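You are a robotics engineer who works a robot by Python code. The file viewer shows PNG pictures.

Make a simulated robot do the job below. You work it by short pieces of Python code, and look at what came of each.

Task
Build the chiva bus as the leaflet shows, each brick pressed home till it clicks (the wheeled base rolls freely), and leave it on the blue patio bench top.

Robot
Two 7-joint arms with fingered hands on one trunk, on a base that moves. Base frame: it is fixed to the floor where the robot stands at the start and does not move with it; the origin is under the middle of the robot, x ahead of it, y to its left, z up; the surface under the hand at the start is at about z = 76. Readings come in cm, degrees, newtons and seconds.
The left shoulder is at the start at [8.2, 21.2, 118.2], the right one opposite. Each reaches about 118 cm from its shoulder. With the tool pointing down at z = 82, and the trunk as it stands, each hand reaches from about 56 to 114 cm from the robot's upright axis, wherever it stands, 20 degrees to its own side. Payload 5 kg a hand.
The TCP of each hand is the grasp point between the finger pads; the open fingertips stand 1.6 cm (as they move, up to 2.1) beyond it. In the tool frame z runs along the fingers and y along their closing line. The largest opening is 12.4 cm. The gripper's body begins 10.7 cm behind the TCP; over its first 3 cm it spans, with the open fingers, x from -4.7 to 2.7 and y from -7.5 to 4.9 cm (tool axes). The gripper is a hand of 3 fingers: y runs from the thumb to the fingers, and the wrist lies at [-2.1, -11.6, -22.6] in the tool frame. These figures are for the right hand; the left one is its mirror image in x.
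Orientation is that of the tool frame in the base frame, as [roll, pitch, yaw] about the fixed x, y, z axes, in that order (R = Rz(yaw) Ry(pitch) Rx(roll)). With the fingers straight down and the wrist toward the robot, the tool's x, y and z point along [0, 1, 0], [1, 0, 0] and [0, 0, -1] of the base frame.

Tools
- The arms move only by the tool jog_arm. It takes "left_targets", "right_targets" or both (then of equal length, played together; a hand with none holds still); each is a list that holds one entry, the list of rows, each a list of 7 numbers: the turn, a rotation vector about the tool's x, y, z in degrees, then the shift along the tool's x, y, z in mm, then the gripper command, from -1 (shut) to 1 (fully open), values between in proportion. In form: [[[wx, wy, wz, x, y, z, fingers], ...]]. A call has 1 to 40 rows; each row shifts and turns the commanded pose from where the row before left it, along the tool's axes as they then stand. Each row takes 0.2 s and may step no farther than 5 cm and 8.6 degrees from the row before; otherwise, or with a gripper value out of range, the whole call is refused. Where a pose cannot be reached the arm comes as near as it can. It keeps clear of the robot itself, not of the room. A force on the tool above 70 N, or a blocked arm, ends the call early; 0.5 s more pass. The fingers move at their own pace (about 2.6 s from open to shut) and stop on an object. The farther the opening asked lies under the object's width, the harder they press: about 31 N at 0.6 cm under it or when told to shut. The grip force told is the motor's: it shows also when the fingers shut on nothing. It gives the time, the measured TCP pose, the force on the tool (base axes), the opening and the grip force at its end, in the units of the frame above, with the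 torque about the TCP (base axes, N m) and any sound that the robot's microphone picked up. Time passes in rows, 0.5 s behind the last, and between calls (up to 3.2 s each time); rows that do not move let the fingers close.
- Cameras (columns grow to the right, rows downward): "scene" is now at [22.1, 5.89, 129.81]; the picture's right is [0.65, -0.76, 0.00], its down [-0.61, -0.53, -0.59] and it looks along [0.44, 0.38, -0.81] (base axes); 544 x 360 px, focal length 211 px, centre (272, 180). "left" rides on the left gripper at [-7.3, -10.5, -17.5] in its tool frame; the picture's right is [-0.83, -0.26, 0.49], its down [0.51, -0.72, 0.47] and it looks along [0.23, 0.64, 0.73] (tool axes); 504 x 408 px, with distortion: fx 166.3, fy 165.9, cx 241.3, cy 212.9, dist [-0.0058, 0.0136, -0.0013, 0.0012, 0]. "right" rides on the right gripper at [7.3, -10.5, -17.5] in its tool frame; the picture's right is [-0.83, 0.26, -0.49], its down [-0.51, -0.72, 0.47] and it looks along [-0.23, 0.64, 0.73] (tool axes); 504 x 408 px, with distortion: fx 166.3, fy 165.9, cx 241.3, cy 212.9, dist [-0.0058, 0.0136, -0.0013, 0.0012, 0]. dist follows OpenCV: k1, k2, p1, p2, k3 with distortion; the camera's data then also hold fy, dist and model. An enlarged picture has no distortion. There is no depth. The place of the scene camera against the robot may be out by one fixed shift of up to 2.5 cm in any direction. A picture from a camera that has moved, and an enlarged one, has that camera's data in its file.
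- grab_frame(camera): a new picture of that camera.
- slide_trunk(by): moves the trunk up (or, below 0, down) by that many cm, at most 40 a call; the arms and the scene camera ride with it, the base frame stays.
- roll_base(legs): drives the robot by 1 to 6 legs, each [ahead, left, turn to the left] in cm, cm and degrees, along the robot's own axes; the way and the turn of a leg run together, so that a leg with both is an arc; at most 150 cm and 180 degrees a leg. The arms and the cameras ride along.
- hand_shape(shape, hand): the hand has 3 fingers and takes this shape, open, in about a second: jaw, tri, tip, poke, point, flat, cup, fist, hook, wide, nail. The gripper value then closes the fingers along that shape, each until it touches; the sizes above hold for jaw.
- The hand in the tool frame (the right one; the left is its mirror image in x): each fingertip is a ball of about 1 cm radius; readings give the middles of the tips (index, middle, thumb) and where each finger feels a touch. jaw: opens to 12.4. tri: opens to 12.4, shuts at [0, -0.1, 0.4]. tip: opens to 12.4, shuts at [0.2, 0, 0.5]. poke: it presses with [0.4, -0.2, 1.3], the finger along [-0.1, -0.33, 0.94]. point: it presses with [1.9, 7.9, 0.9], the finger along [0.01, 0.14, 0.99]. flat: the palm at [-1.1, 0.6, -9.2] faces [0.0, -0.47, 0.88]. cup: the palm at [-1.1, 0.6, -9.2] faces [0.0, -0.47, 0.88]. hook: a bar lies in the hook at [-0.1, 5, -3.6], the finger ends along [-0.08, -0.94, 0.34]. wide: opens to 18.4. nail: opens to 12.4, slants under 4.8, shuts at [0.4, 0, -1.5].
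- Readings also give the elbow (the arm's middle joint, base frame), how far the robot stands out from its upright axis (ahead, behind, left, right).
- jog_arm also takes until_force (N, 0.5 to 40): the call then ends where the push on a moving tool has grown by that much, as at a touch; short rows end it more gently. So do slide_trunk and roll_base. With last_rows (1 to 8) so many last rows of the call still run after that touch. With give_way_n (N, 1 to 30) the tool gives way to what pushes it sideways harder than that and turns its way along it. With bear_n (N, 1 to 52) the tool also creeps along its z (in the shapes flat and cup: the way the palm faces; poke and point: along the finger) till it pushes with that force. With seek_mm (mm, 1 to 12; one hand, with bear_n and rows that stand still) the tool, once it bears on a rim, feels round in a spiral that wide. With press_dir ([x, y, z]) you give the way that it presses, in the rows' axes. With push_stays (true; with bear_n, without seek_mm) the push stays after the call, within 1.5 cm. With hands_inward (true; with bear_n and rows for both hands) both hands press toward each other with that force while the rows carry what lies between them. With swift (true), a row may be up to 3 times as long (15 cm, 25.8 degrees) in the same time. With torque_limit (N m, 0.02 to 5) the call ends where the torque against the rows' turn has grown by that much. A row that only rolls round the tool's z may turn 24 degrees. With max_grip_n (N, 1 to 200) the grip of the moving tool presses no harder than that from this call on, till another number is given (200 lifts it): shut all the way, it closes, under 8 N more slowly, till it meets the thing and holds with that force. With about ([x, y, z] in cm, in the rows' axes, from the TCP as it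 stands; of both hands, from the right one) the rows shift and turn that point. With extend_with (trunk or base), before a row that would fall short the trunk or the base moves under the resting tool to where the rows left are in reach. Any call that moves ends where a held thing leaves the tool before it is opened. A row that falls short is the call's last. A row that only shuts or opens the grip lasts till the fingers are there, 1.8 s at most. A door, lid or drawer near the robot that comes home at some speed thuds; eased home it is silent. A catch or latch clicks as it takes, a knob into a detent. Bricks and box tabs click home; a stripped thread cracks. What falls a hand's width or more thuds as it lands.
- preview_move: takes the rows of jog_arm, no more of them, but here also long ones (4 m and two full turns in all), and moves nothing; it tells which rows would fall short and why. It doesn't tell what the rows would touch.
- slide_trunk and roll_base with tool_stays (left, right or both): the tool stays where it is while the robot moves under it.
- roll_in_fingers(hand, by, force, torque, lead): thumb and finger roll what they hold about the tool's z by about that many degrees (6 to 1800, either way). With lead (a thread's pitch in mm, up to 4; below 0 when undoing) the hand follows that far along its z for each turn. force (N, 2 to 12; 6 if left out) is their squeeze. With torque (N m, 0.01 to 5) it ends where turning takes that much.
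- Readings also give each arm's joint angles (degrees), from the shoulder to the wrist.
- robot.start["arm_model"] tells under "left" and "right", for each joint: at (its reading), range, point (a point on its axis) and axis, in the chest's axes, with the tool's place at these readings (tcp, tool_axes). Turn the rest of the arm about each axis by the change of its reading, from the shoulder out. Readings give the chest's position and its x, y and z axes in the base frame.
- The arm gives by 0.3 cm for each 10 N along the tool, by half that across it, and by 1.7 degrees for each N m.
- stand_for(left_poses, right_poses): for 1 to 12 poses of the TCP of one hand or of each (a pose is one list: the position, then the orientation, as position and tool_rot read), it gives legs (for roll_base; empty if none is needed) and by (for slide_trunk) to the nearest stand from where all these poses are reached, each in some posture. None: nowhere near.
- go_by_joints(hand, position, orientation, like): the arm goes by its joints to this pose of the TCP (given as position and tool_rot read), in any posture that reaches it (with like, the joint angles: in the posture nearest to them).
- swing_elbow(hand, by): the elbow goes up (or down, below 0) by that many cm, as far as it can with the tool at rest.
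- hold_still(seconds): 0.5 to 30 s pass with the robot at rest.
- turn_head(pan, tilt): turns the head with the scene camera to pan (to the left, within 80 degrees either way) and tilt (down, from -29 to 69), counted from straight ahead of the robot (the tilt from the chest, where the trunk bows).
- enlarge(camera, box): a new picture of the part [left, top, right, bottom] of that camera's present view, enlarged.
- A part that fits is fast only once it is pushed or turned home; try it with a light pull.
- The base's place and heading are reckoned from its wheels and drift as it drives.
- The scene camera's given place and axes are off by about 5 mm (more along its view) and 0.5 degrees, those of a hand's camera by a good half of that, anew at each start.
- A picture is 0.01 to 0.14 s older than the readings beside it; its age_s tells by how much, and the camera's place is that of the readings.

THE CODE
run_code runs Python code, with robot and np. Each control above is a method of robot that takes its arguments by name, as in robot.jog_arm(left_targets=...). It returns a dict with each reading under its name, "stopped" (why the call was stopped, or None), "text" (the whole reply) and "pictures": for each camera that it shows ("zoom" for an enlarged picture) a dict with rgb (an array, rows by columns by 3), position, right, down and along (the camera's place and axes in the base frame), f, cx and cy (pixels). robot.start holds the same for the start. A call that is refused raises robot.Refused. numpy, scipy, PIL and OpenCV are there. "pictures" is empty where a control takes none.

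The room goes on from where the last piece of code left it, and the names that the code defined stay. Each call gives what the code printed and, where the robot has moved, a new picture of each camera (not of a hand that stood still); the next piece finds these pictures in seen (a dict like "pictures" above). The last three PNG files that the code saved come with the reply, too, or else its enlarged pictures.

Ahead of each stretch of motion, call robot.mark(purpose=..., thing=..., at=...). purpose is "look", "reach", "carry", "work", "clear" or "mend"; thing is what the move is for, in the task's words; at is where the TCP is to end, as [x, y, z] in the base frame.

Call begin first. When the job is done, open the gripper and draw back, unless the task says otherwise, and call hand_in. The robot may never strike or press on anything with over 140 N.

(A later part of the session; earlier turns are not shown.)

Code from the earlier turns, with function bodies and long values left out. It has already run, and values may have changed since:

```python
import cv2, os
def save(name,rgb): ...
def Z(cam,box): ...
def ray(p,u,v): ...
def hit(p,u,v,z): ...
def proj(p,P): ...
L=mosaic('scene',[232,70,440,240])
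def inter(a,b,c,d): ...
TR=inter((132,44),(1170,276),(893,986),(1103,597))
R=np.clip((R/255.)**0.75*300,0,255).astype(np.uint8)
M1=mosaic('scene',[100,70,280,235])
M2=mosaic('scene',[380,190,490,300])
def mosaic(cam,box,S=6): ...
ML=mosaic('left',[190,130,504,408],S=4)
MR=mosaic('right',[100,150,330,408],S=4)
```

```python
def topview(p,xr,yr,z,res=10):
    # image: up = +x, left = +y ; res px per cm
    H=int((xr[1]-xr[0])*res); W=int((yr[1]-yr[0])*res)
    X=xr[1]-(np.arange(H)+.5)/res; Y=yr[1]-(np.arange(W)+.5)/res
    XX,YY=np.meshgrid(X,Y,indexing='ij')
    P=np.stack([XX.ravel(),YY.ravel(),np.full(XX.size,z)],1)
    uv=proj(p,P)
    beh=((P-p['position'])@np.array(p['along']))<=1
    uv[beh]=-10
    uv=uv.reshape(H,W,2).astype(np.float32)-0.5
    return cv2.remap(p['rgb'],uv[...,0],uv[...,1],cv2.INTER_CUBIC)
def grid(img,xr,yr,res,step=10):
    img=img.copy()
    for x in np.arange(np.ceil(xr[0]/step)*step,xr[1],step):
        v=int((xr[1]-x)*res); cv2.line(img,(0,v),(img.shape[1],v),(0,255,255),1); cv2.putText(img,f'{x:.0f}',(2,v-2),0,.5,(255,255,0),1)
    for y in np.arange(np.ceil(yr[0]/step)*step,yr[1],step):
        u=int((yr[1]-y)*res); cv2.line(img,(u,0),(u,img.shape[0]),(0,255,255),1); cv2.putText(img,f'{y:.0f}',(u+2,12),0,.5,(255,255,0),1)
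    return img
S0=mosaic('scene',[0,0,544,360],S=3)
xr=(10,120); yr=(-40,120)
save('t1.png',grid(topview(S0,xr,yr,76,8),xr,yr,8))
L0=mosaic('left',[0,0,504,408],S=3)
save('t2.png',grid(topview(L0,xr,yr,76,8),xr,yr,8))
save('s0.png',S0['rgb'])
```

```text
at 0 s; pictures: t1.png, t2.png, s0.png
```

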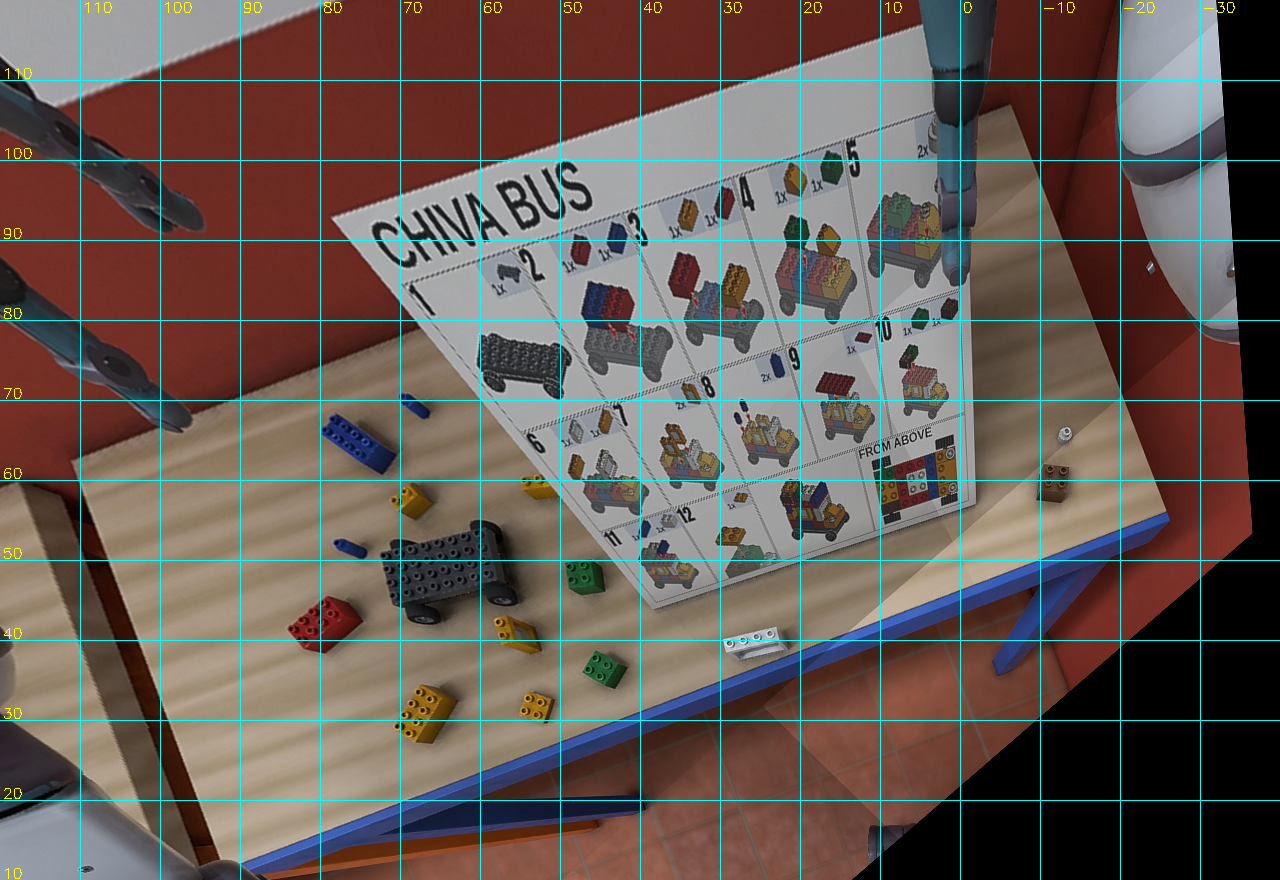

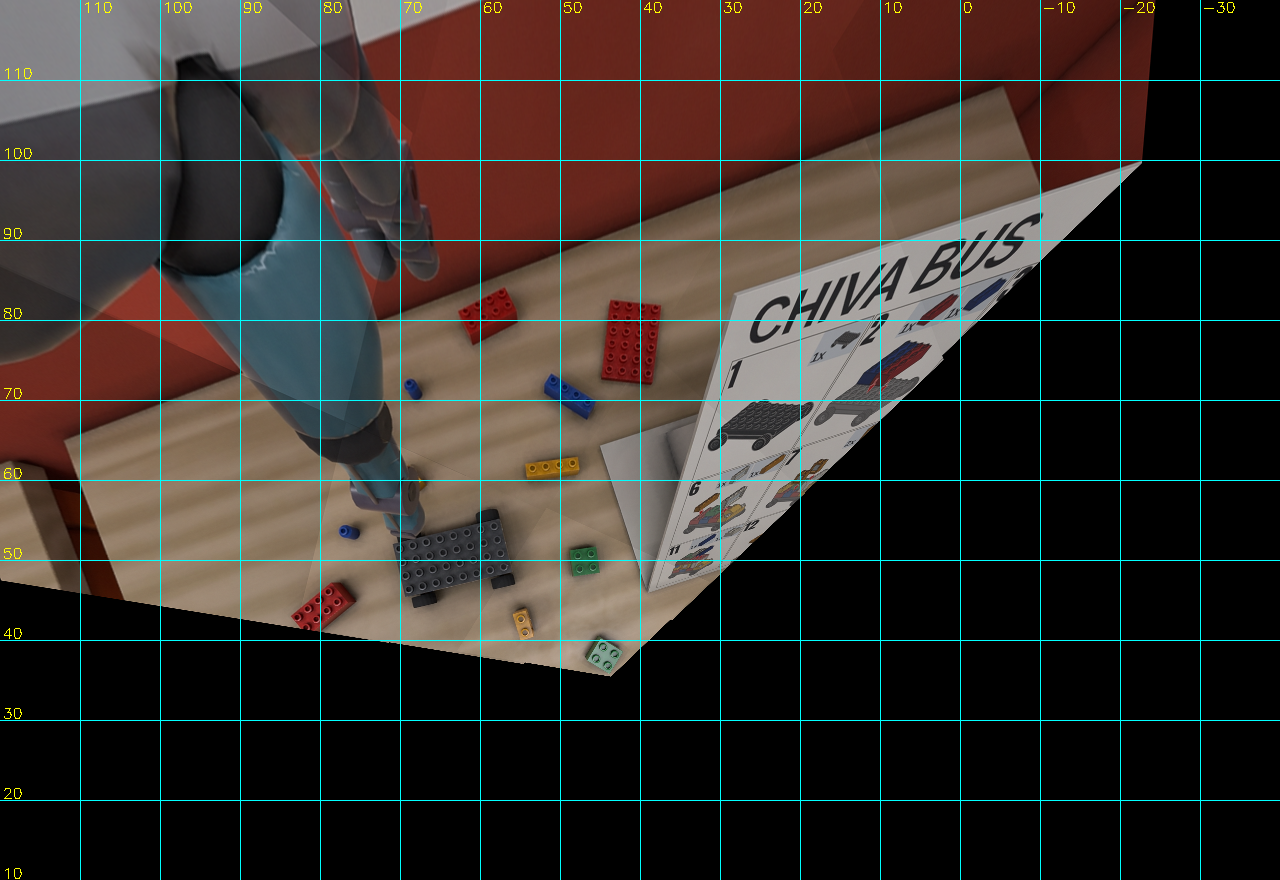

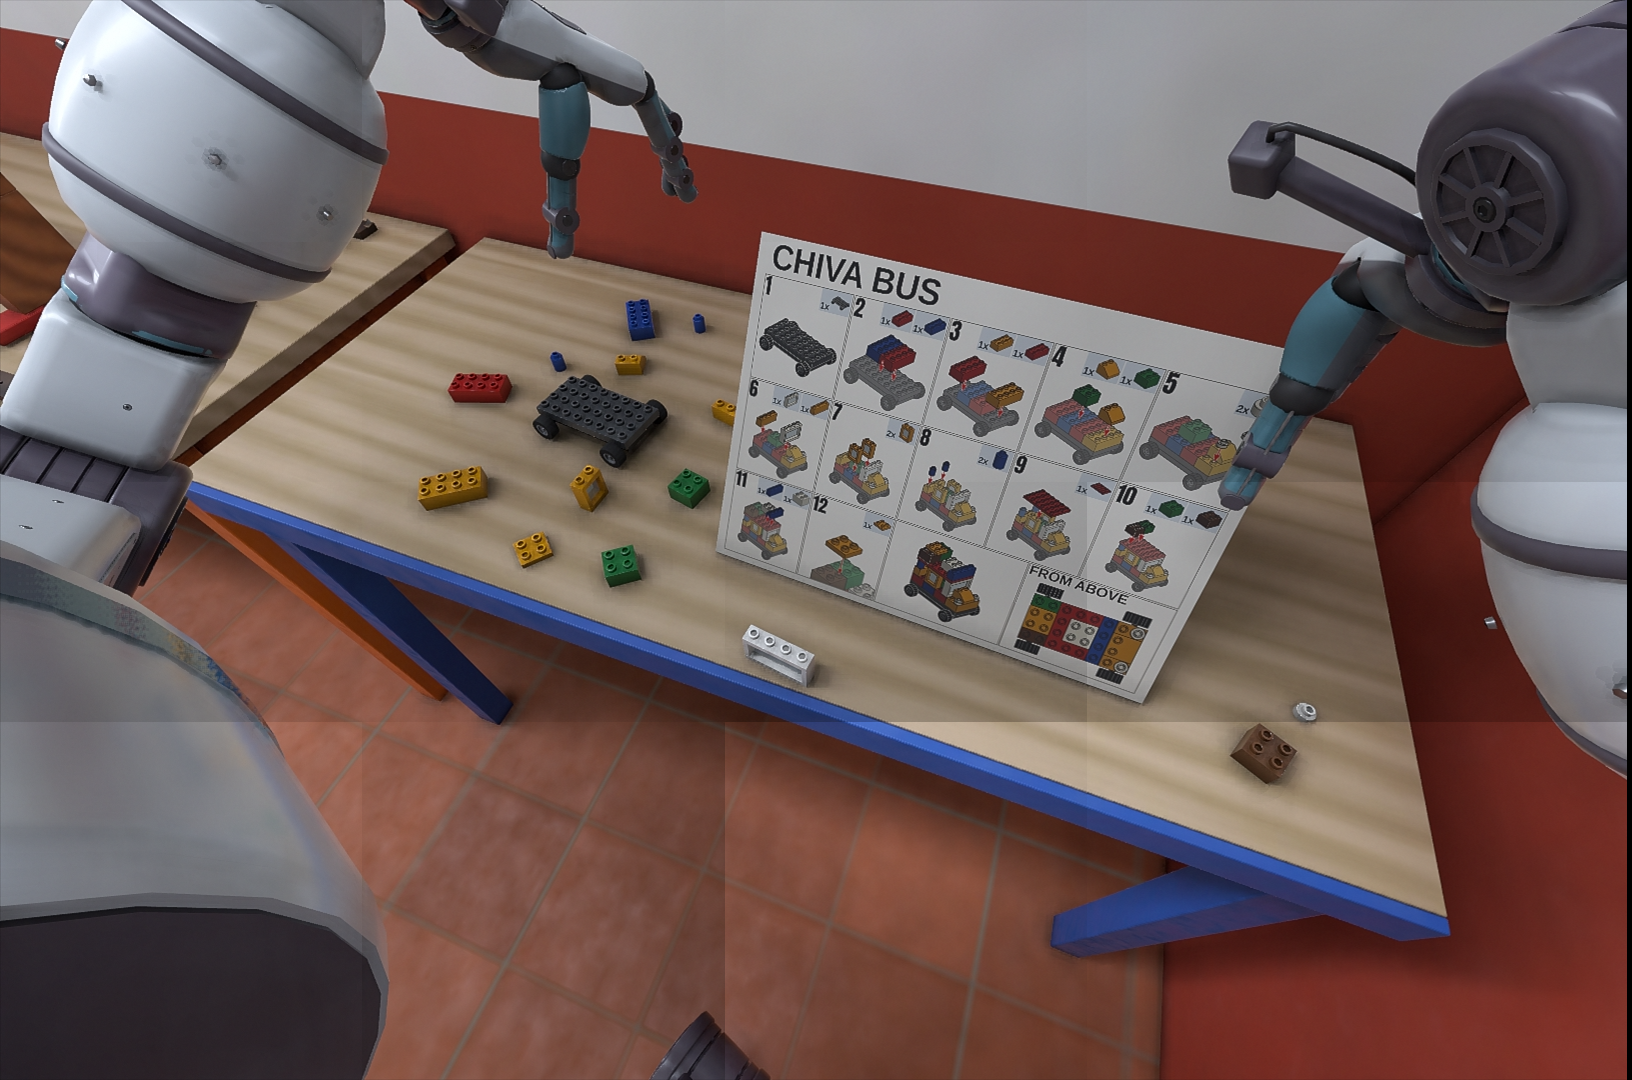

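```python
def tri(obs):
    A=np.zeros((3,3)); b=np.zeros(3)
    for p,u,v in obs:
        d=ray(p,u,v); M=np.eye(3)-np.outer(d,d); A+=M; b+=M@np.array(p['position'])
    X=np.linalg.solve(A,b)
    err=[np.linalg.norm(np.cross(X-p['position'],ray(p,u,v))) for p,u,v in obs]
    return X,np.round(err,2)
print('TL',tri([(L,132,44),(ML,653,64)]))
print('BL',tri([(L,42,683),(ML,1022,672)]))
print('BR',tri([(L,893,986),(MR,357,766)]))
print('TR',tri([(L,*TR),(MR,652,250)]))
print('white round',tri([(M2,338,279),(MR,590,654)]))
print('green',tri([(M1,773,528),(ML,740,623)]))
print('base stud',tri([(M1,645,450),(ML,539,749)]))
print(robot.start['arm_model'])
save('t3.png',grid(topview(mosaic('right',[0,0,504,408],S=3),xr,yr,76,8),xr,yr,8))
```

```text
TL (array([ 59.54293658,  43.85237986, 102.02553572]), array([0.62, 0.62]))
BL (array([45.22195997, 38.83608577, 74.56542514]), array([0.81, 0.81]))
BR (array([58.80687879, -2.07208256, 73.13982209]), array([0.36, 0.36]))
TR (array([ 75.23143836,   2.47600126, 100.05967453]), array([0.12, 0.12]))
white round (array([ 67.98995341, -13.94391988,  73.39644229]), array([0.31, 0.31]))
green (array([49.49180889, 46.93712071, 77.68711385]), array([1.28, 1.28]))
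base stud (array([48.32518017, 57.24101773, 77.45285809]), array([0.81, 0.81]))
{'left': {'at': [29.58, 59.96, 33.09, 114.39, 65.17, -91.27, 6.25], 'range': [[-66.0, 170.0], [-23.0, 147.0], [-147.0, 147.0], [2.0, 144.0], [-164.0, 164.0], [-115.0, 115.0], [-172.0, 172.0]], 'point': [[2.0, 12.79, 0.0], [2.0, 21.17, 0.0], [5.55, 33.6, -6.25], [15.6, 63.57, -17.86], [22.08, 65.27, -4.91], [32.56, 62.01, 23.04], [37.67, 62.01, 20.99]], 'axis': [[0.0, -1.0, 0.0], [0.8697, 0.0, 0.4936], [-0.2471, -0.8657, 0.4353], [0.8328, -0.4194, -0.3613], [-0.3492, 0.1086, -0.9308], [-0.0401, -0.9941, -0.1009], [-0.9283, -0.0003, 0.3719]], 'slides': [False, False, False, False, False, False, False], 'tcp': [54.14, 59.88, 9.73], 'tool_axes': [[-0.0004, 1.0, -0.0001], [0.8557, 0.0004, 0.5175], [0.5175, 0.0001, -0.8557]]}, 'right': {'at': [87.68, 16.84, -47.94, 116.76, 28.44, -115.16, 57.69], 'range': [[-66.0, 170.0], [-23.0, 147.0], [-147.0, 147.0], [2.0, 144.0], [-164.0, 164.0], [-115.0, 115.0], [-172.0, 172.0]], 'point': [[2.0, -12.8, 0.0], [2.0, -21.17, 0.0], [15.73, -25.33, -0.55], [48.62, -32.48, 0.52], [49.05, -21.45, 10.05], [42.61, 1.52, 28.29], [47.71, 1.52, 26.24]], 'axis': [[0.0, -1.0, 0.0], [-0.0405, 0.0, -0.9992], [0.9564, -0.2896, -0.0387], [-0.1638, -0.6412, 0.7497], [-0.2146, 0.7649, 0.6073], [0.3145, -0.5346, 0.7844], [0.9282, 0.0, -0.3722]], 'slides': [False, False, False, False, False, False, False], 'tcp': [64.18, 3.65, 14.98], 'tool_axes': [[0.0, 1.0, 0.0001], [0.8558, -0.0001, 0.5173], [0.5173, 0.0, -0.8558]]}}
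at 0 s; pictures: t3.png
```

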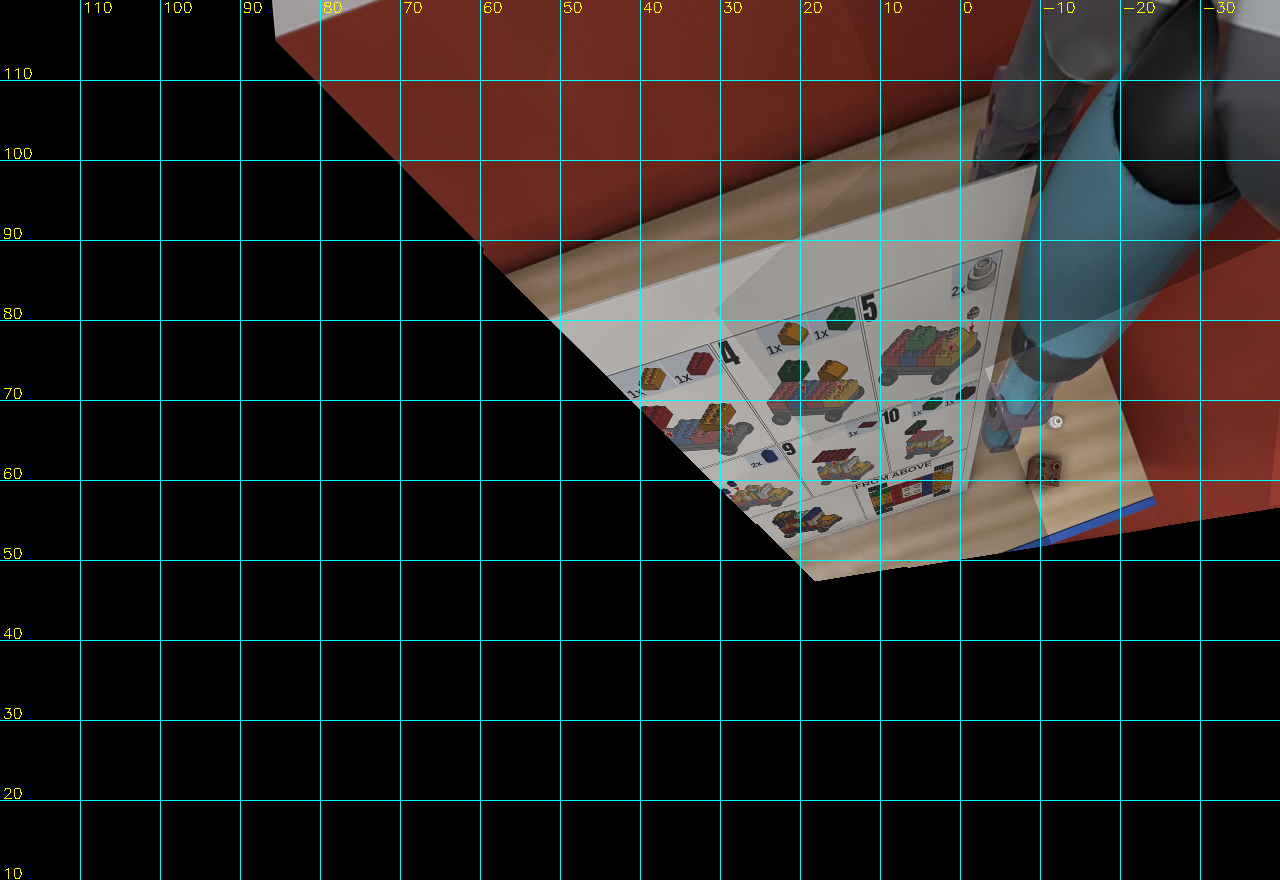

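```python
from scipy.spatial.transform import Rotation as Rot
from scipy.optimize import least_squares
def Rm(rpy): return Rot.from_euler('xyz',rpy,degrees=True).as_matrix()
st=robot.start
def tips(r,h):
    return np.array(r[h+'_position'])+np.array(r[h+'_fingertips'])@Rm(r[h+'_tool_rot']).T
def mark_pts(p,P,col=(0,255,0),rad=None):
    img=p['rgb'].copy()
    P=np.atleast_2d(P)
    for X,(u,v) in zip(P,proj(p,P)):
        cv2.drawMarker(img,(int(round(u-.5)),int(round(v-.5))),col,cv2.MARKER_CROSS,10,1)
        if rad: cv2.circle(img,(int(u),int(v)),int(p['f']*rad/((X-p['position'])@p['along'])),col,1)
    return img
A=mosaic('scene',[165,20,255,110]); save('a.png',mark_pts(A,tips(st,'left'),rad=1))
B=mosaic('scene',[390,70,480,180]); save('b.png',mark_pts(B,tips(st,'right'),rad=1))
C=mosaic('right',[195,160,320,335]); save('c.png',mark_pts(C,tips(st,'right'),rad=1))
print(tips(st,'right'))
```

```text
[[76.29        4.49930051 98.39844727]
 [76.3         2.01923448 98.36277574]
 [61.97        3.61958111 98.55998291]]
at 0 s; pictures: a.png, b.png, c.png
```

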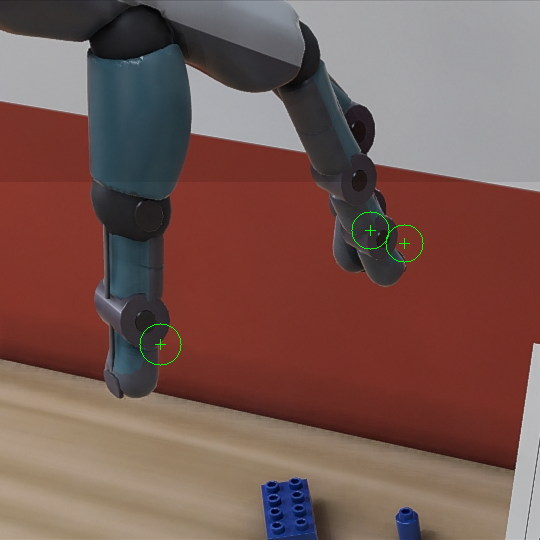

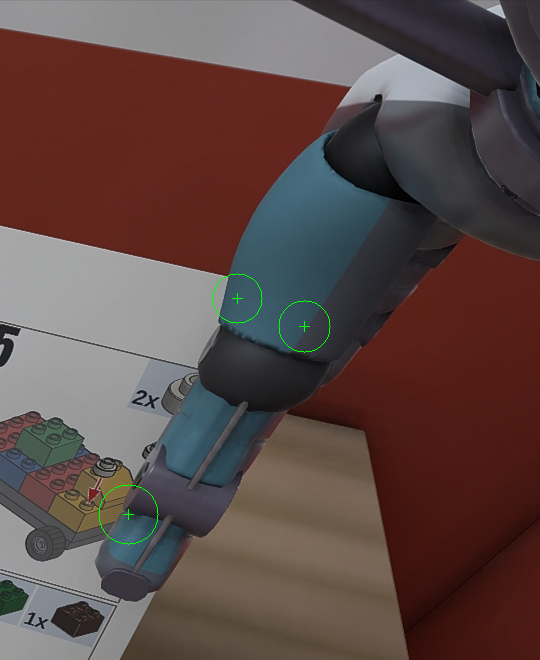

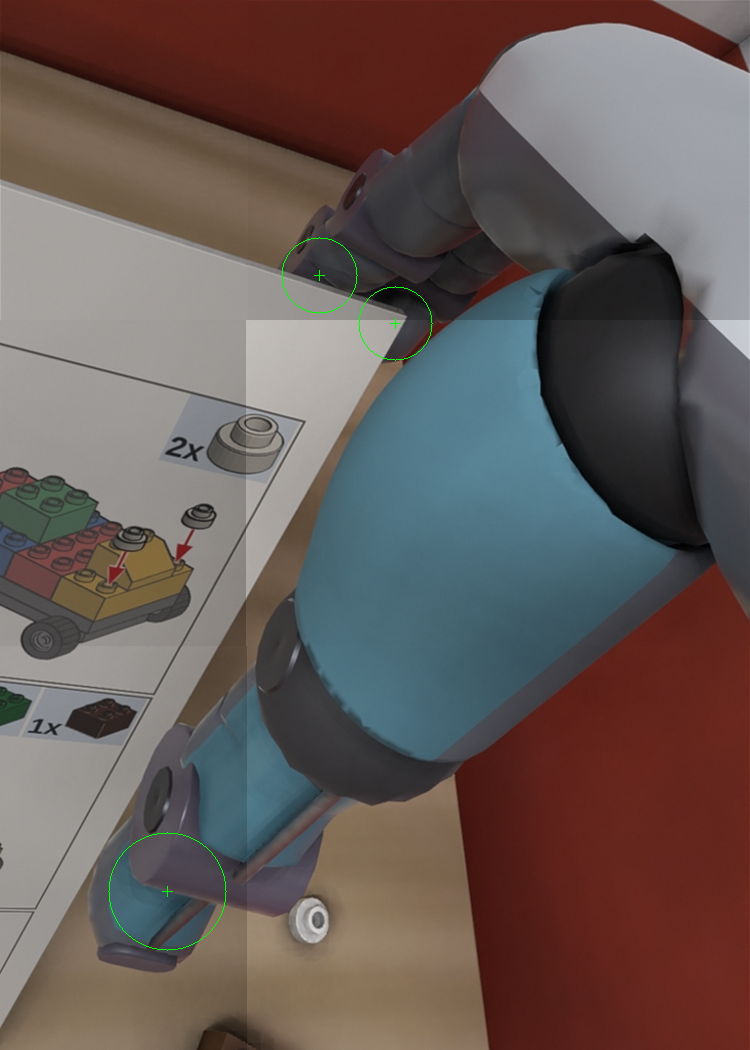

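```python
def corr(p,dt,dw):
    # dt shift (base axes), dw rotvec (base axes, deg)
    q=dict(p); R_=Rot.from_rotvec(np.radians(dw)).as_matrix()
    q['position']=np.array(p['position'])+dt
    for k in('right','down','along'): q[k]=R_@np.array(p[k])
    return q
pairs=[ # (pic,cam,u,v)...
 [(M1,0,796,539),(ML,1,740,623)],[(M1,0,773,528),(ML,1,708,643)],[(M1,0,777,557),(ML,1,775,658)],[(M1,0,754,546),(ML,1,741,678)],
 [(M1,0,617,689),(ML,1,1066,1009)],[(M1,0,650,681),(ML,1,1049,944)],[(M1,0,655,707),(ML,1,1126,968)],[(M1,0,622,715),(ML,1,1146,1034)],
 [(M1,0,577,518),(ML,1,679,906)],[(M1,0,558,539),(ML,1,723,956)],
 [(M1,0,795,211),(ML,1,211,461)],[(M1,0,511,287),(ML,1,181,784)],[(M1,0,840,385),(ML,1,475,493)],
 [(M1,0,396,331),(ML,1,184,962)],[(M1,0,388,349),(ML,1,207,989)],
 [(L,0,132,44),(ML,1,653,64)],[(L,0,42,683),(ML,1,1022,672)],
 [(L,0,893,986),(MR,2,357,766)],[(L,0,*TR),(MR,2,652,250)],[(M2,0,338,279),(MR,2,590,654)],
 [(M2,0,253,329),(MR,2,540,752)],[(M2,0,292,358),(MR,2,566,765)],[(M2,0,275,384),(MR,2,553,803)],[(M2,0,236,356),(MR,2,529,789)],
 [(L,0,850,915),(MR,2,312,737)],[(L,0,883,847),(MR,2,335,691)],[(L,0,1055,464),(MR,2,468,397)],
 [(M1,0,645,450),(ML,1,539,749)],[(M1,0,695,398),(ML,1,462,651)],[(M1,0,545,339),(ML,1,292,788)],[(M1,0,489,386),(ML,1,348,897)],
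]
tl=tips(st,'left'); trr=tips(st,'right')
known=[(A,0,135,376,tl[2]),(A,0,384,265,tl[0]),(A,0,352,252,tl[1]),(B,0,128,570,trr[2])]
def res(x,verbose=False):
    cs=[(x[6*i:6*i+3],x[6*i+3:6*i+6]) for i in range(3)]
    r=[x[0:3]/1.5,x[3:6]/.4,x[6:9]/.25,x[9:12]/.25,x[12:15]/.25,x[15:18]/.25]
    X=x[18:].reshape(-1,3)
    for P,ob in zip(X,pairs):
        for p,c,u,v in ob: r.append((proj(corr(p,*cs[c]),P)[0]-[u,v])/1.5)
    for p,c,u,v,P in known: r.append((proj(corr(p,*cs[c]),P)[0]-[u,v])/6)
    # same heights
    r.append([(X[i,2]-X[0,2])/.05 for i in (1,2,3,4,5,6,7,10,11,12,13,14,20,21,22,23)])
    r.append([(X[i,2]-X[-1,2])/.05 for i in (-2,-3,-4)])
    return np.concatenate(r)
X0=np.array([tri([(p,u,v) for p,c,u,v in ob])[0] for ob in pairs])
s=least_squares(res,np.r_[np.zeros(18),X0.ravel()],loss='soft_l1')
print(np.round(s.x[:18].reshape(3,6),2)); X=s.x[18:].reshape(-1,3); print(np.round(X,2)); print(np.round(s.fun,1))
print(np.linalg.norm(X[-1]-X[-4])/7,np.linalg.norm(X[-2]-X[-3])/7,np.linalg.norm(X[-1]-X[-2])/3,np.linalg.norm(X[-3]-X[-4])/3)
cal0=s.x[:18].reshape(3,6)
```

```text
[[ 2.11  0.95  0.01 -0.03 -0.04 -0.05]
 [-0.04  0.03  0.26  0.02  0.09 -0.02]
 [ 0.16 -0.03  0.32 -0.28 -0.16  0.06]]
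[[ 50.56  46.44  78.  ]
 [ 50.31  48.03  77.98]
 [ 48.97  46.21  78.01]
 [ 48.74  47.79  77.99]
 [ 37.95  45.82  78.  ]
 [ 39.35  44.96  78.  ]
 [ 38.48  43.61  77.99]
 [ 37.13  44.43  78.  ]
 [ 42.95  54.72  80.01]
 [ 41.41  54.24  80.03]
 [ 70.85  68.21  78.  ]
 [ 53.27  75.95  78.01]
 [ 60.71  53.45  78.  ]
 [ 46.01  77.84  78.  ]
 [ 44.78  76.8   78.  ]
 [ 60.1   43.65 102.49]
 [ 45.9   38.99  76.3 ]
 [ 59.01  -1.08  76.38]
 [ 73.24   3.56 102.5 ]
 [ 67.53 -12.14  76.86]
 [ 62.06  -9.74  78.  ]
 [ 61.91 -11.37  77.99]
 [ 60.29 -11.16  78.01]
 [ 60.46  -9.59  78.  ]
 [ 59.41   2.04  78.6 ]
 [ 61.07   2.64  81.77]
 [ 68.74   5.84  96.55]
 [ 48.89  56.75  79.23]
 [ 53.59  57.92  79.23]
 [ 51.    68.82  79.22]
 [ 46.3   67.74  79.23]]
[ 1.4  0.6  0.  -0.1 -0.1 -0.1 -0.2  0.1  1.   0.1  0.4 -0.1  0.6 -0.1
  1.3 -1.1 -0.6  0.3 -0.1 -0.3  0.2 -0.  -0.2 -0.7  0.3 -0.1  0.   0.3
 -0.1 -0.  -0.  -0.3  0.1 -0.   0.4  0.1 -0.1  0.2  0.5 -0.  -0.1  0.3
 -0.3 -0.1  0.1 -0.2  0.   0.  -0.   0.  -0.2  0.   0.  -0.1  0.2 -0.
 -0.   0.1  0.7  0.  -0.2  0.7  0.4  0.7 -0.5  0.1  0.2 -0.2  0.1  0.3
 -0.2  0.4 -0.1 -0.2 -0.2 -0.   0.1 -0.1 -0.1  0.1 -0.  -0.1 -0.4  0.2
  0.  -0.3  0.1  0.  -0.1 -0.  -0.1  0.   0.1 -0.  -0.3  0.   0.6 -0.
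 -0.1 -0.   0.2  0.   0.4 -0.3 -0.5  0.3 -0.4  0.3  0.5 -0.3 -0.   0.1
  0.  -0.  -0.  -0.   0.   0.   0.1  0.  -0.1 -0.   0.3  0.  -0.3 -0.
 -0.3  0.2 -0.  -0.2  0.4 -0.4  0.1  0.4 -0.5 -0.3  0.3 -0.3  0.1  0.5
 -0.3  0.  -0.4 -0.9  0.1  0.1 -0.3 -0.   0.7 -0.6 -0.3  0.1 -0.1  0.1
  0.1 -0.1  0.   0.1  0.2 -0.   0.1 -0.  -0.  -0.2  0.2  0.  -0.1 -0.1
  0. ]
1.6126523239371529 1.6016836190857333 1.6087099494411623 1.6130595202645905
at 0 s; pictures: none, as the robot has not moved
```

```python
lib=r'''
import numpy as np, cv2
from scipy.spatial.transform import Rotation as Rot, Slerp
from scipy.optimize import least_squares, minimize
from scipy.ndimage import map_coordinates
G=dict(P=1.6,H=1.92,PL=0.64,RO=0.48,RI=0.30,SH=0.36,GAP=0.01)
def T_(p=(0,0,0),R=None):
    T=np.eye(4); T[:3,3]=p
    if R is not None: T[:3,:3]=R
    return T
def Rz(a): return Rot.from_euler('z',a,degrees=True).as_matrix()
def Rx(a): return Rot.from_euler('x',a,degrees=True).as_matrix()
def Ry(a): return Rot.from_euler('y',a,degrees=True).as_matrix()
def Txy(x,y,z,a): return T_((x,y,z),Rz(a))
def ap(T,P): return np.asarray(P,float)@T[:3,:3].T+T[:3,3]
inv=np.linalg.inv
def desc(T):
    e=Rot.from_matrix(T[:3,:3]).as_euler('xyz',degrees=True)
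    return 'p=[%.3f %.3f %.3f] rpy=[%.2f %.2f %.2f]'%(*T[:3,3],*e)
def part(nx,ny,h,kind='box'):
    return dict(nx=nx,ny=ny,h=h,kind=kind)
def studs_of(m):
    s=[((i-(m['nx']-1)/2)*G['P'],(j-(m['ny']-1)/2)*G['P']) for i in range(m['nx']) for j in range(m['ny'])]
    if m['kind']=='slope': s=[a for a in s if a[0]<0]
    return s
def seg(a,b,ds=.12):
    a=np.array(a,float); b=np.array(b,float); n=max(2,int(np.linalg.norm(b-a)/ds))
    t=(np.arange(n)+.5)/n
    return a+t[:,None]*(b-a), np.tile((b-a)/np.linalg.norm(b-a),(n,1))
def circ(c,r,z,n=24):
    t=np.arange(n)*2*np.pi/n
    return np.c_[c[0]+r*np.cos(t),c[1]+r*np.sin(t),np.full(n,z)], np.c_[-np.sin(t),np.cos(t),np.zeros(n)]
def edges(m,cam):
    # cam: camera place in part frame (origin bottom centre)
    E=[]; a=m['nx']*G['P']/2-G['GAP']; b=m['ny']*G['P']/2-G['GAP']; h=m['h']
    def sil(c,r,z0,z1):
        d=np.array(cam[:2])-c; D=np.linalg.norm(d)
        if D>r*1.5:
            t0=np.arctan2(d[1],d[0]); dt=np.arccos(r/D)
            for t in(t0+dt,t0-dt):
                x,y=c[0]+r*np.cos(t),c[1]+r*np.sin(t); E.append(seg((x,y,z0),(x,y,z1)))
    if m['kind']=='round':
        r=m.get('r',a); E+= [circ((0,0),r,h,40),circ((0,0),r,m.get('z0',0),40)]; sil(np.zeros(2),r,m.get('z0',0),h)
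    elif m['kind']=='slope':
        lo=m.get('lo',.34); pr=[(-a,0),(a,0),(a,lo),(0,h),(-a,h)]
        for i,(x,z) in enumerate(pr):
            x2,z2=pr[(i+1)%5]; E.append(seg((x,-b,z),(x,b,z)))
            for y in(-b,b): E.append(seg((x,y,z),(x2,y,z2)))
    else:
        cs=[(-a,-b),(a,-b),(a,b),(-a,b)]; z0=m.get('z0',0)
        for i in range(4):
            p,q=cs[i],cs[(i+1)%4]
            E+=[seg((*p,h),(*q,h)),seg((*p,z0),(*q,z0)),seg((*p,z0),(*p,h))]
    for c in studs_of(m):
        E+=[circ(c,G['RO'],h+G['SH']),circ(c,G['RI'],h+G['SH'],16),circ(c,G['RO'],h)]; sil(np.array(c),G['RO'],h,h+G['SH'])
    return np.vstack([e[0] for e in E]),np.vstack([e[1] for e in E])
def blocked(m,P,cam,eps=.02):
    # are the segments P->cam blocked by part m (part frame)?
    d=cam-P; d=d/np.linalg.norm(d,axis=1)[:,None]
    a=m['nx']*G['P']/2-G['GAP']-eps; b=m['ny']*G['P']/2-G['GAP']-eps; h=m['h']
    def cyl(c,r,z0,z1):
        o=P[:,:2]-c; A=(d[:,:2]**2).sum(1)+1e-12; B=(o*d[:,:2]).sum(1); C=(o*o).sum(1)-r*r
        D=B*B-A*C; ok=D>0; s=np.sqrt(np.maximum(D,0)); t0=(-B-s)/A; t1=(-B+s)/A
        u0=(z0-P[:,2])/d[:,2]; u1=(z1-P[:,2])/d[:,2]
        return ok&(np.maximum(np.maximum(t0,np.minimum(u0,u1)),0)<np.minimum(t1,np.maximum(u0,u1)))
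    if m['kind']=='round': out=cyl(np.zeros(2),m.get('r',a+eps)-eps,m.get('z0',0)+eps,h-eps)
    else:
        pl=[((1,0,0),a),((-1,0,0),a),((0,1,0),b),((0,-1,0),b),((0,0,1),h-eps),((0,0,-1),-eps-m.get('z0',0))]
        if m['kind']=='slope':
            n=np.array([h-m.get('lo',.34),0,a]); n/=np.linalg.norm(n); pl.append((n,n[2]*h-eps))
        t0=np.zeros(len(P)); t1=np.full(len(P),1e3)
        for n,c in pl:
            n=np.array(n,float); dn=d@n; dn=np.where(abs(dn)<1e-9,1e-9,dn); t=(c-P@n)/dn
            t1=np.where(dn>0,np.minimum(t1,t),t1); t0=np.where(dn<0,np.maximum(t0,t),t0)
        out=t0<t1
    for c in studs_of(m): out|=cyl(np.array(c),G['RO']-eps,h,h+G['SH']-eps)
    return out
def caps_block(P,cam,caps):
    out=np.zeros(len(P),bool)
    for a,b,r in caps:
        for t in np.linspace(0,1,max(2,int(np.linalg.norm(np.array(b)-a)/.4))):
            c=np.array(a)*(1-t)+np.array(b)*t; d=cam-P; L=np.linalg.norm(d,axis=1); d=d/L[:,None]
            s=((c-P)*d).sum(1); q=np.linalg.norm(P+s[:,None]*d-c,axis=1)
            out|=(s>0)&(s<L)&(q<r)
    return out
def samples(items,T,cam,occ=(),caps=()):
    # items: [(model,Trel)], T: world pose; returns visible points/tangents in the T frame
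    Ps=[];Ts=[]; c=ap(inv(T),cam)
    for m,Tr in items:
        p,t=edges(m,ap(inv(Tr),c)); Ps.append(ap(Tr,p)); Ts.append(t@Tr[:3,:3].T)
    P=np.vstack(Ps); Tn=np.vstack(Ts); v=np.ones(len(P),bool)
    for m,Tr in items: Ti=inv(Tr); v&=~blocked(m,ap(Ti,P),ap(Ti,c))
    for m,Tw in occ: Ti=inv(Tw)@T; v&=~blocked(m,ap(Ti,P),ap(Ti,c))
    if len(caps): v&=~caps_block(ap(T,P),np.array(cam),caps)
    return P[v],Tn[v]
def pj(p,P):
    c=(P-p['position'])@inv(np.array([p['right'],p['down'],p['along']]).T).T
    return np.c_[p['cx']+p['f']*c[:,0]/c[:,2],p['cy']+p.get('fy',p['f'])*c[:,1]/c[:,2]]
def gradt(rgb,s):
    I=np.sqrt(rgb.astype(np.float32)/255+.01); I=cv2.GaussianBlur(I,(0,0),s)
    gx=cv2.Sobel(I,cv2.CV_32F,1,0,ksize=3)/8*s; gy=cv2.Sobel(I,cv2.CV_32F,0,1,ksize=3)/8*s
    return np.dstack([(gx*gx).sum(2),(gx*gy).sum(2),(gy*gy).sum(2)])
def score(p,J,P,Tn):
    uv=pj(p,P); t=pj(p,P+.01*Tn)-uv; L=np.linalg.norm(t,axis=1)+1e-9; t/=L[:,None]
    co=[uv[:,1]-.5,uv[:,0]-.5]
    a,b,c=[map_coordinates(J[...,i],co,order=1,cval=0) for i in range(3)]
    gn=a*t[:,1]**2-2*b*t[:,0]*t[:,1]+c*t[:,0]**2; gt=a+c-gn
    g=np.sqrt(np.maximum(gn,0))-.7*np.sqrt(np.maximum(gt,0))
    return (np.tanh(g/.04)*np.minimum(L/np.median(L),1)).sum()
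def dT(T,x,dof):
    v=np.zeros(6); v[list(dof)]=x
    Q=T.copy(); Q[:3,:3]=Rot.from_rotvec(v[3:]/3).as_matrix()@T[:3,:3]; Q[:3,3]+=v[:3]; return Q
def fit(pics,items,T,dof=(0,1,5),occ=(),caps=(),scales=(3,1.5,1),search=0,prior=None,ystep=0):
    for k,s in enumerate(scales):
        Js=[gradt(p['rgb'],s) for p in pics]
        S=[samples(items,T,p['position'],occ,caps) for p in pics]; N=sum(len(a[0]) for a in S)
        def f(x,T0):
            Q=dT(T0,x,dof)
            c=-sum(score(p,J,ap(Q,P),Tn@Q[:3,:3].T) for p,J,(P,Tn) in zip(pics,Js,S) if len(P))/N
            return c+(prior(Q) if prior else 0)
        x0=np.zeros(len(dof))
        if k==0 and search:
            g=np.arange(-search,search+1e-6,.08); best=None
            for w in (np.radians(np.arange(-ystep*3,ystep*3+.1,ystep))*3 if ystep else [0]):
                for a in g:
                    for b in g:
                        x=np.zeros(len(dof)); x[0]=a; x[1]=b
                        if ystep: x[-1]=w
                        c=f(x,T)
                        if best is None or c<best[0]: best=(c,x)
            x0=best[1]
        r=minimize(f,x0,args=(T,),method='Nelder-Mead',options=dict(initial_simplex=np.vstack([x0,x0+np.eye(len(dof))*.025*s]),xatol=1e-3,fatol=1e-5,maxfev=1500))
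        T=dT(T,r.x,dof)
    return T,-r.fun
def overlay(p,sets,k=2,occ=(),caps=(),gamma=.7):
    img=cv2.resize((255*(p['rgb']/255.)**gamma).astype(np.uint8),None,fx=k,fy=k,interpolation=cv2.INTER_CUBIC)
    for (items,T),col in zip(sets,[(0,255,0),(255,0,255),(0,255,255),(255,255,0)]*9):
        P,_=samples(items,T,p['position'],occ,caps)
        if len(P)==0: continue
        for u,v in pj(p,ap(T,P))*k-.5: cv2.circle(img,(int(u*8),int(v*8)),6,col,-1,cv2.LINE_AA,3)
    return img
'''
open('bricklib.py','w').write(lib); exec(lib)
I4=np.eye(4)
H=G['H']; PL=G['PL']
MOD=dict(b24=part(2,4,H),b22=part(2,2,H),b14=part(1,4,H),slope=part(2,2,H,'slope'),wind=part(1,4,2*H),win=part(2,1,2*H),
 rb=part(1,1,H,'round'),rp=part(1,1,PL,'round'),roof=part(6,4,PL),p22=part(2,2,PL),base=dict(part(8,4,0),z0=-.96))
def cs(p): return corr(p,cal0[0,:3],cal0[0,3:])
def cl(p): return corr(p,cal0[1,:3],cal0[1,3:])
def cr(p): return corr(p,cal0[2,:3],cal0[2,3:])
def zoom_at(cam,P,S=6,c=None):
    b=robot.grab_frame(camera=cam)['pictures'][cam]; Hh,Ww=b['rgb'].shape[:2]
    u,v=proj(c(b) if c else b,P)[0]; w=Ww/S; h=Hh/S
    x0=int(round(np.clip(u-w/2,0,Ww-w))); y0=int(round(np.clip(v-h/2,0,Hh-h)))
    z=Z(cam,[x0,y0,int(x0+w),int(y0+h)]); return c(z) if c else z
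# test on green B and base
zg=[zoom_at('left',(38.2,44.7,77),6,cl),zoom_at('scene',(38.2,44.7,77),6,cs)]
Tg,sc=fit(zg,[(MOD['b22'],I4)],Txy(38.23,44.7,75.72,-32),dof=(0,1,2,5)); print(desc(Tg),sc)
zb=[zoom_at('left',(50,62.8,79),4,cl),zoom_at('scene',(50,62.8,79),6,cs)]
Tb,sc=fit(zb,[(MOD['base'],I4)],Txy(49.95,62.8,78.87,-76.7),dof=(0,1,2,5)); print(desc(Tb),sc)
save('a.png',overlay(zg[0],[([(MOD['b22'],I4)],Tg)])); save('b.png',overlay(zg[1],[([(MOD['b22'],I4)],Tg)],k=4)[400:1100,700:1500]); save('c.png',overlay(zb[1],[([(MOD['base'],I4)],Tb)],k=3)[200:900,300:1400])
```

```text
p=[38.196 44.696 75.805] rpy=[0.00 0.00 -31.24] 0.7169990081873379
p=[49.956 62.818 78.926] rpy=[0.00 0.00 -76.53] 0.707737990598034
at 0 s; pictures: a.png, b.png, c.png
```

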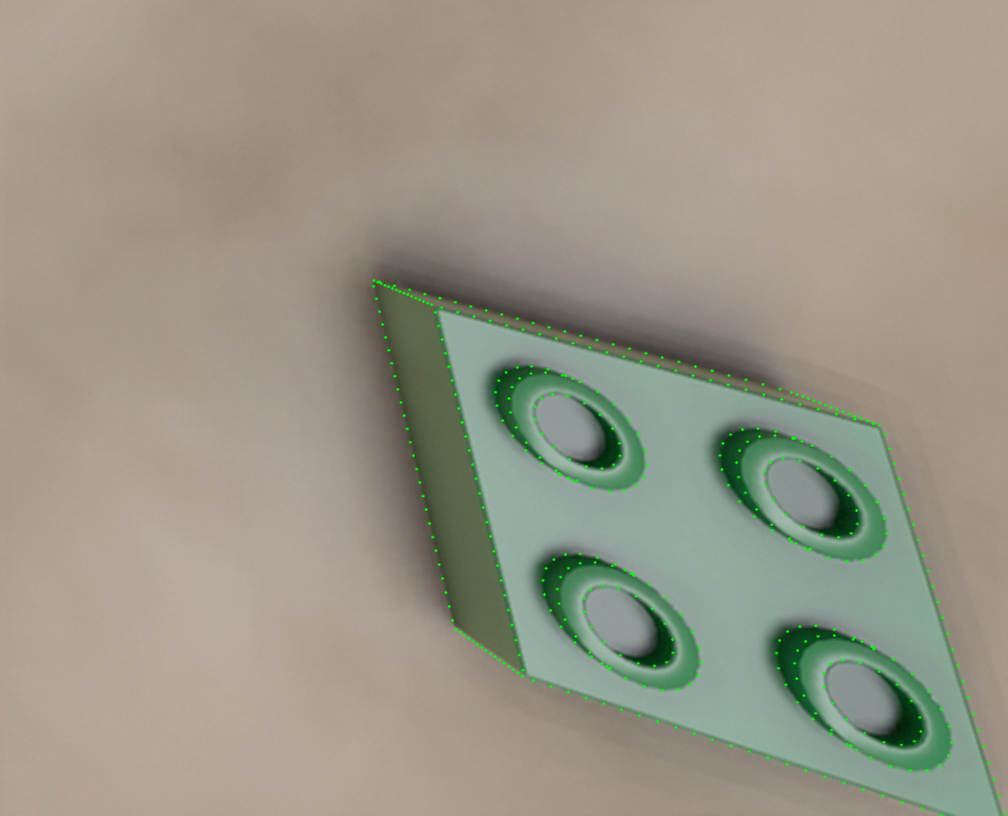

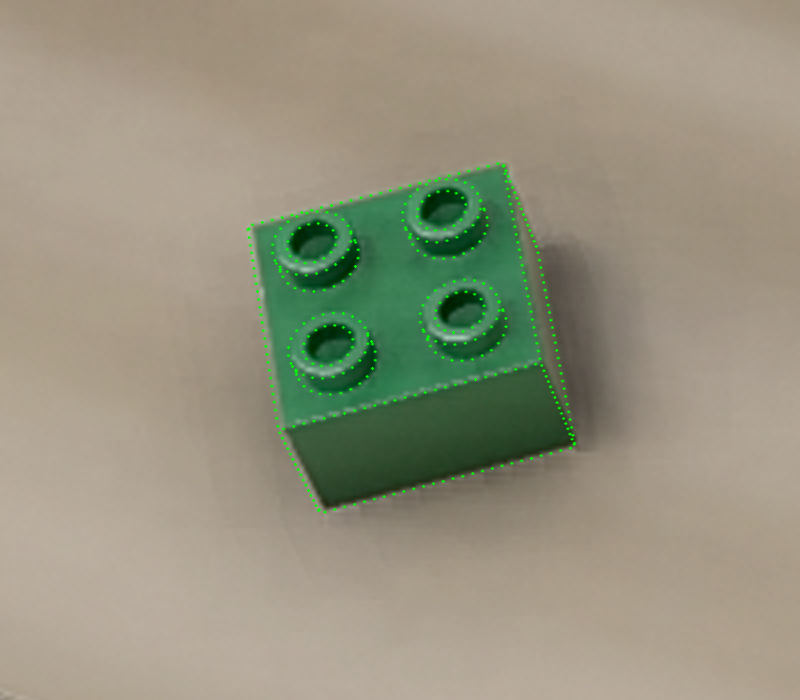

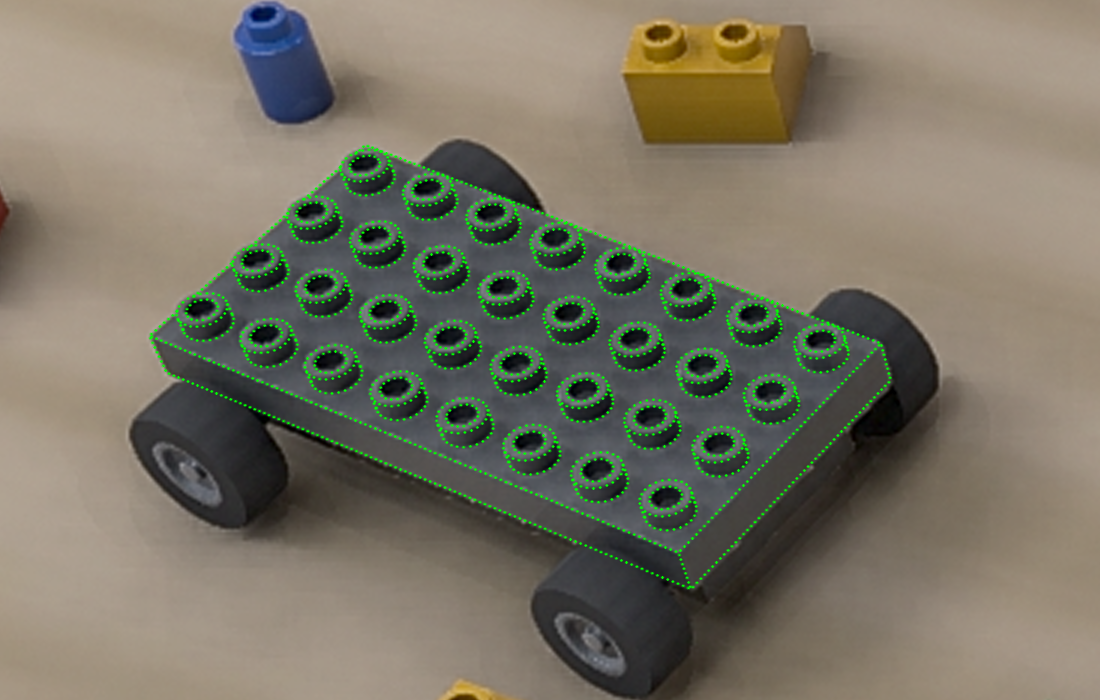

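```python
ZT=75.82
def fromstuds(p,uv1,uv2,ztop):
    a=hit(p,*uv1,ztop); b=hit(p,*uv2,ztop); c=(a+b)/2; d=b-a
    return c,np.degrees(np.arctan2(d[1],d[0]))
M1c,MLc,M2c,MRc=cs(M1),cl(ML),cs(M2),cr(MR)
zt=ZT+H+.36
init={}
def add(name,mod,p,uv1,uv2,ang0,cams,zt=zt):
    c,a=fromstuds(p,uv1,uv2,zt); init[name]=(mod,Txy(c[0],c[1],ZT,a-ang0),cams)
d24=np.degrees(np.arctan2(3,1))
add('redA','b24',M1c,(388,349),(318,331),d24+ (180-2*d24)*0,'s')
add('yel24','b24',M1c,(344,541),(250,540),d24,'s')
add('blue24','b24',M1c,(693,225),(661,185),d24,'s')
add('redB','b24',MLc,(269,335),(292,278),d24,'l')
add('greenA','b22',M1c,(754,546),(796,539),45,'sl')
add('greenB','b22',M1c,(617,689),(655,707),45,'sl')
add('yp','p22',M1c,(442,667),(482,678),45,'s',ZT+PL+.36)
add('winA','win',M1c,(558,539),(577,518),0,'sl',ZT+2*H+.36)
add('wind','wind',M1c,(1004,893),(907,846),90,'s',ZT+2*H+.36)
add('y14','b14',MLc,(548,443),(475,493),90,'l')
add('b14','b14',MLc,(507,332),(427,335),90,'l')
add('rbA','rb',M1c,(511,287),(511.01,287),0,'sl')
add('rbB','rb',M1c,(795,211),(795.01,211),0,'sl')
add('rpA','rp',M2c,(338,279),(338.01,279),0,'sr',ZT+PL+.36)
add('brown','b22',M2c,(253,329),(275,384),45,'sr')
add('roof','roof',MLc,(511,268),(527,159),-np.degrees(np.arctan2(3,5)),'l',ZT+PL+.36)
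c,a=fromstuds(M1c,(667,295),(642,295),zt); Ts=Txy(c[0],c[1],ZT,a-90)@T_((.8,0,0)); init['slope']=('slope',Ts,'s')
CC=dict(s=('scene',cs),l=('left',cl),r=('right',cr))
parts={}
tiles=[]
def crop(p,sets,P,k=3,w=330,**kw):
    img=overlay(p,sets,k=k,**kw); u,v=(pj(p,np.atleast_2d(P))[0]*k).astype(int)
    img=cv2.copyMakeBorder(img,w,w,w,w,cv2.BORDER_CONSTANT)
    u=int(np.clip(u,0,img.shape[1]-2*w)); v=int(np.clip(v,0,img.shape[0]-2*w))
    return img[v+w-w//2:v+w-w//2+w,u+w-w//2:u+w-w//2+w]
def sheet(tiles,n=5):
    tiles=list(tiles)
    while len(tiles)%n: tiles.append(np.zeros_like(tiles[0]))
    return np.vstack([np.hstack(tiles[i:i+n]) for i in range(0,len(tiles),n)])
for n,(mod,T,cams) in init.items():
    ps=[zoom_at(CC[c][0],T[:3,3],6,CC[c][1]) for c in cams]
    T2,sc=fit(ps,[(MOD[mod],I4)],T,dof=(0,1,5) if MOD[mod]['kind']!='round' else (0,1))
    parts[n]=[mod,T2]; print(n,desc(T2),round(sc,2),np.round(T2[:3,3]-T[:3,3],2))
    tiles.append(crop(ps[0],[([(MOD[mod],I4)],T2)],T2[:3,3]+[0,0,1],k=2))
save('a.png',sheet(tiles))
```

```text
redA p=[43.757 79.019 75.820] rpy=[0.00 0.00 39.74] 0.74 [-0.04 -0.01  0.  ]
yel24 p=[32.752 66.706 75.820] rpy=[0.00 0.00 58.69] 0.77 [-0.02  0.04  0.  ]
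blue24 p=[66.100 74.984 75.820] rpy=[0.00 0.00 4.01] 0.24 [0.16 0.21 0.  ]
redB p=[79.817 58.900 75.820] rpy=[0.00 0.00 -115.75] 0.21 [-0.   0.1  0. ]
greenA p=[49.627 47.121 75.820] rpy=[0.00 0.00 -81.93] 0.68 [0.05 0.12 0.  ]
greenB p=[38.198 44.698 75.820] rpy=[0.00 0.00 -121.27] 0.72 [0.01 0.06 0.  ]
yp p=[33.710 53.611 75.820] rpy=[0.00 0.00 -107.62] 0.8 [0.   0.04 0.  ]
winA p=[42.141 54.476 75.820] rpy=[0.00 0.00 16.87] 0.63 [-0.04 -0.    0.  ]
wind p=[41.010 25.658 75.820] rpy=[0.00 0.00 13.33] 0.66 [ 0.03 -0.    0.  ]
y14 p=[61.036 51.062 75.820] rpy=[0.00 0.00 7.33] 0.69 [-0.02  0.01  0.  ]
b14 p=[69.939 48.907 75.820] rpy=[0.00 0.00 -32.18] 0.65 [-0.    0.04  0.  ]
rbA p=[53.245 76.022 75.820] rpy=[0.00 0.00 -49.14] 0.7 [-0.01  0.08  0.  ]
rbB p=[70.822 68.145 75.820] rpy=[0.00 0.00 -49.14] 0.69 [ 0.1  -0.01  0.  ]
rpA p=[67.594 -12.230 75.820] rpy=[0.00 0.00 -49.19] 0.75 [ 0.01 -0.06  0.  ]
brown p=[61.135 -10.442 75.820] rpy=[0.00 0.00 173.21] 0.64 [ 0.01 -0.02  0.  ]
roof p=[77.101 41.143 75.820] rpy=[0.00 0.00 -6.36] 0.7 [ 0.04 -0.01  0.  ]
slope p=[59.420 68.944 75.820] rpy=[0.00 0.00 41.38] 0.68 [0.06 0.06 0.  ]
at 0 s; pictures: a.png
```

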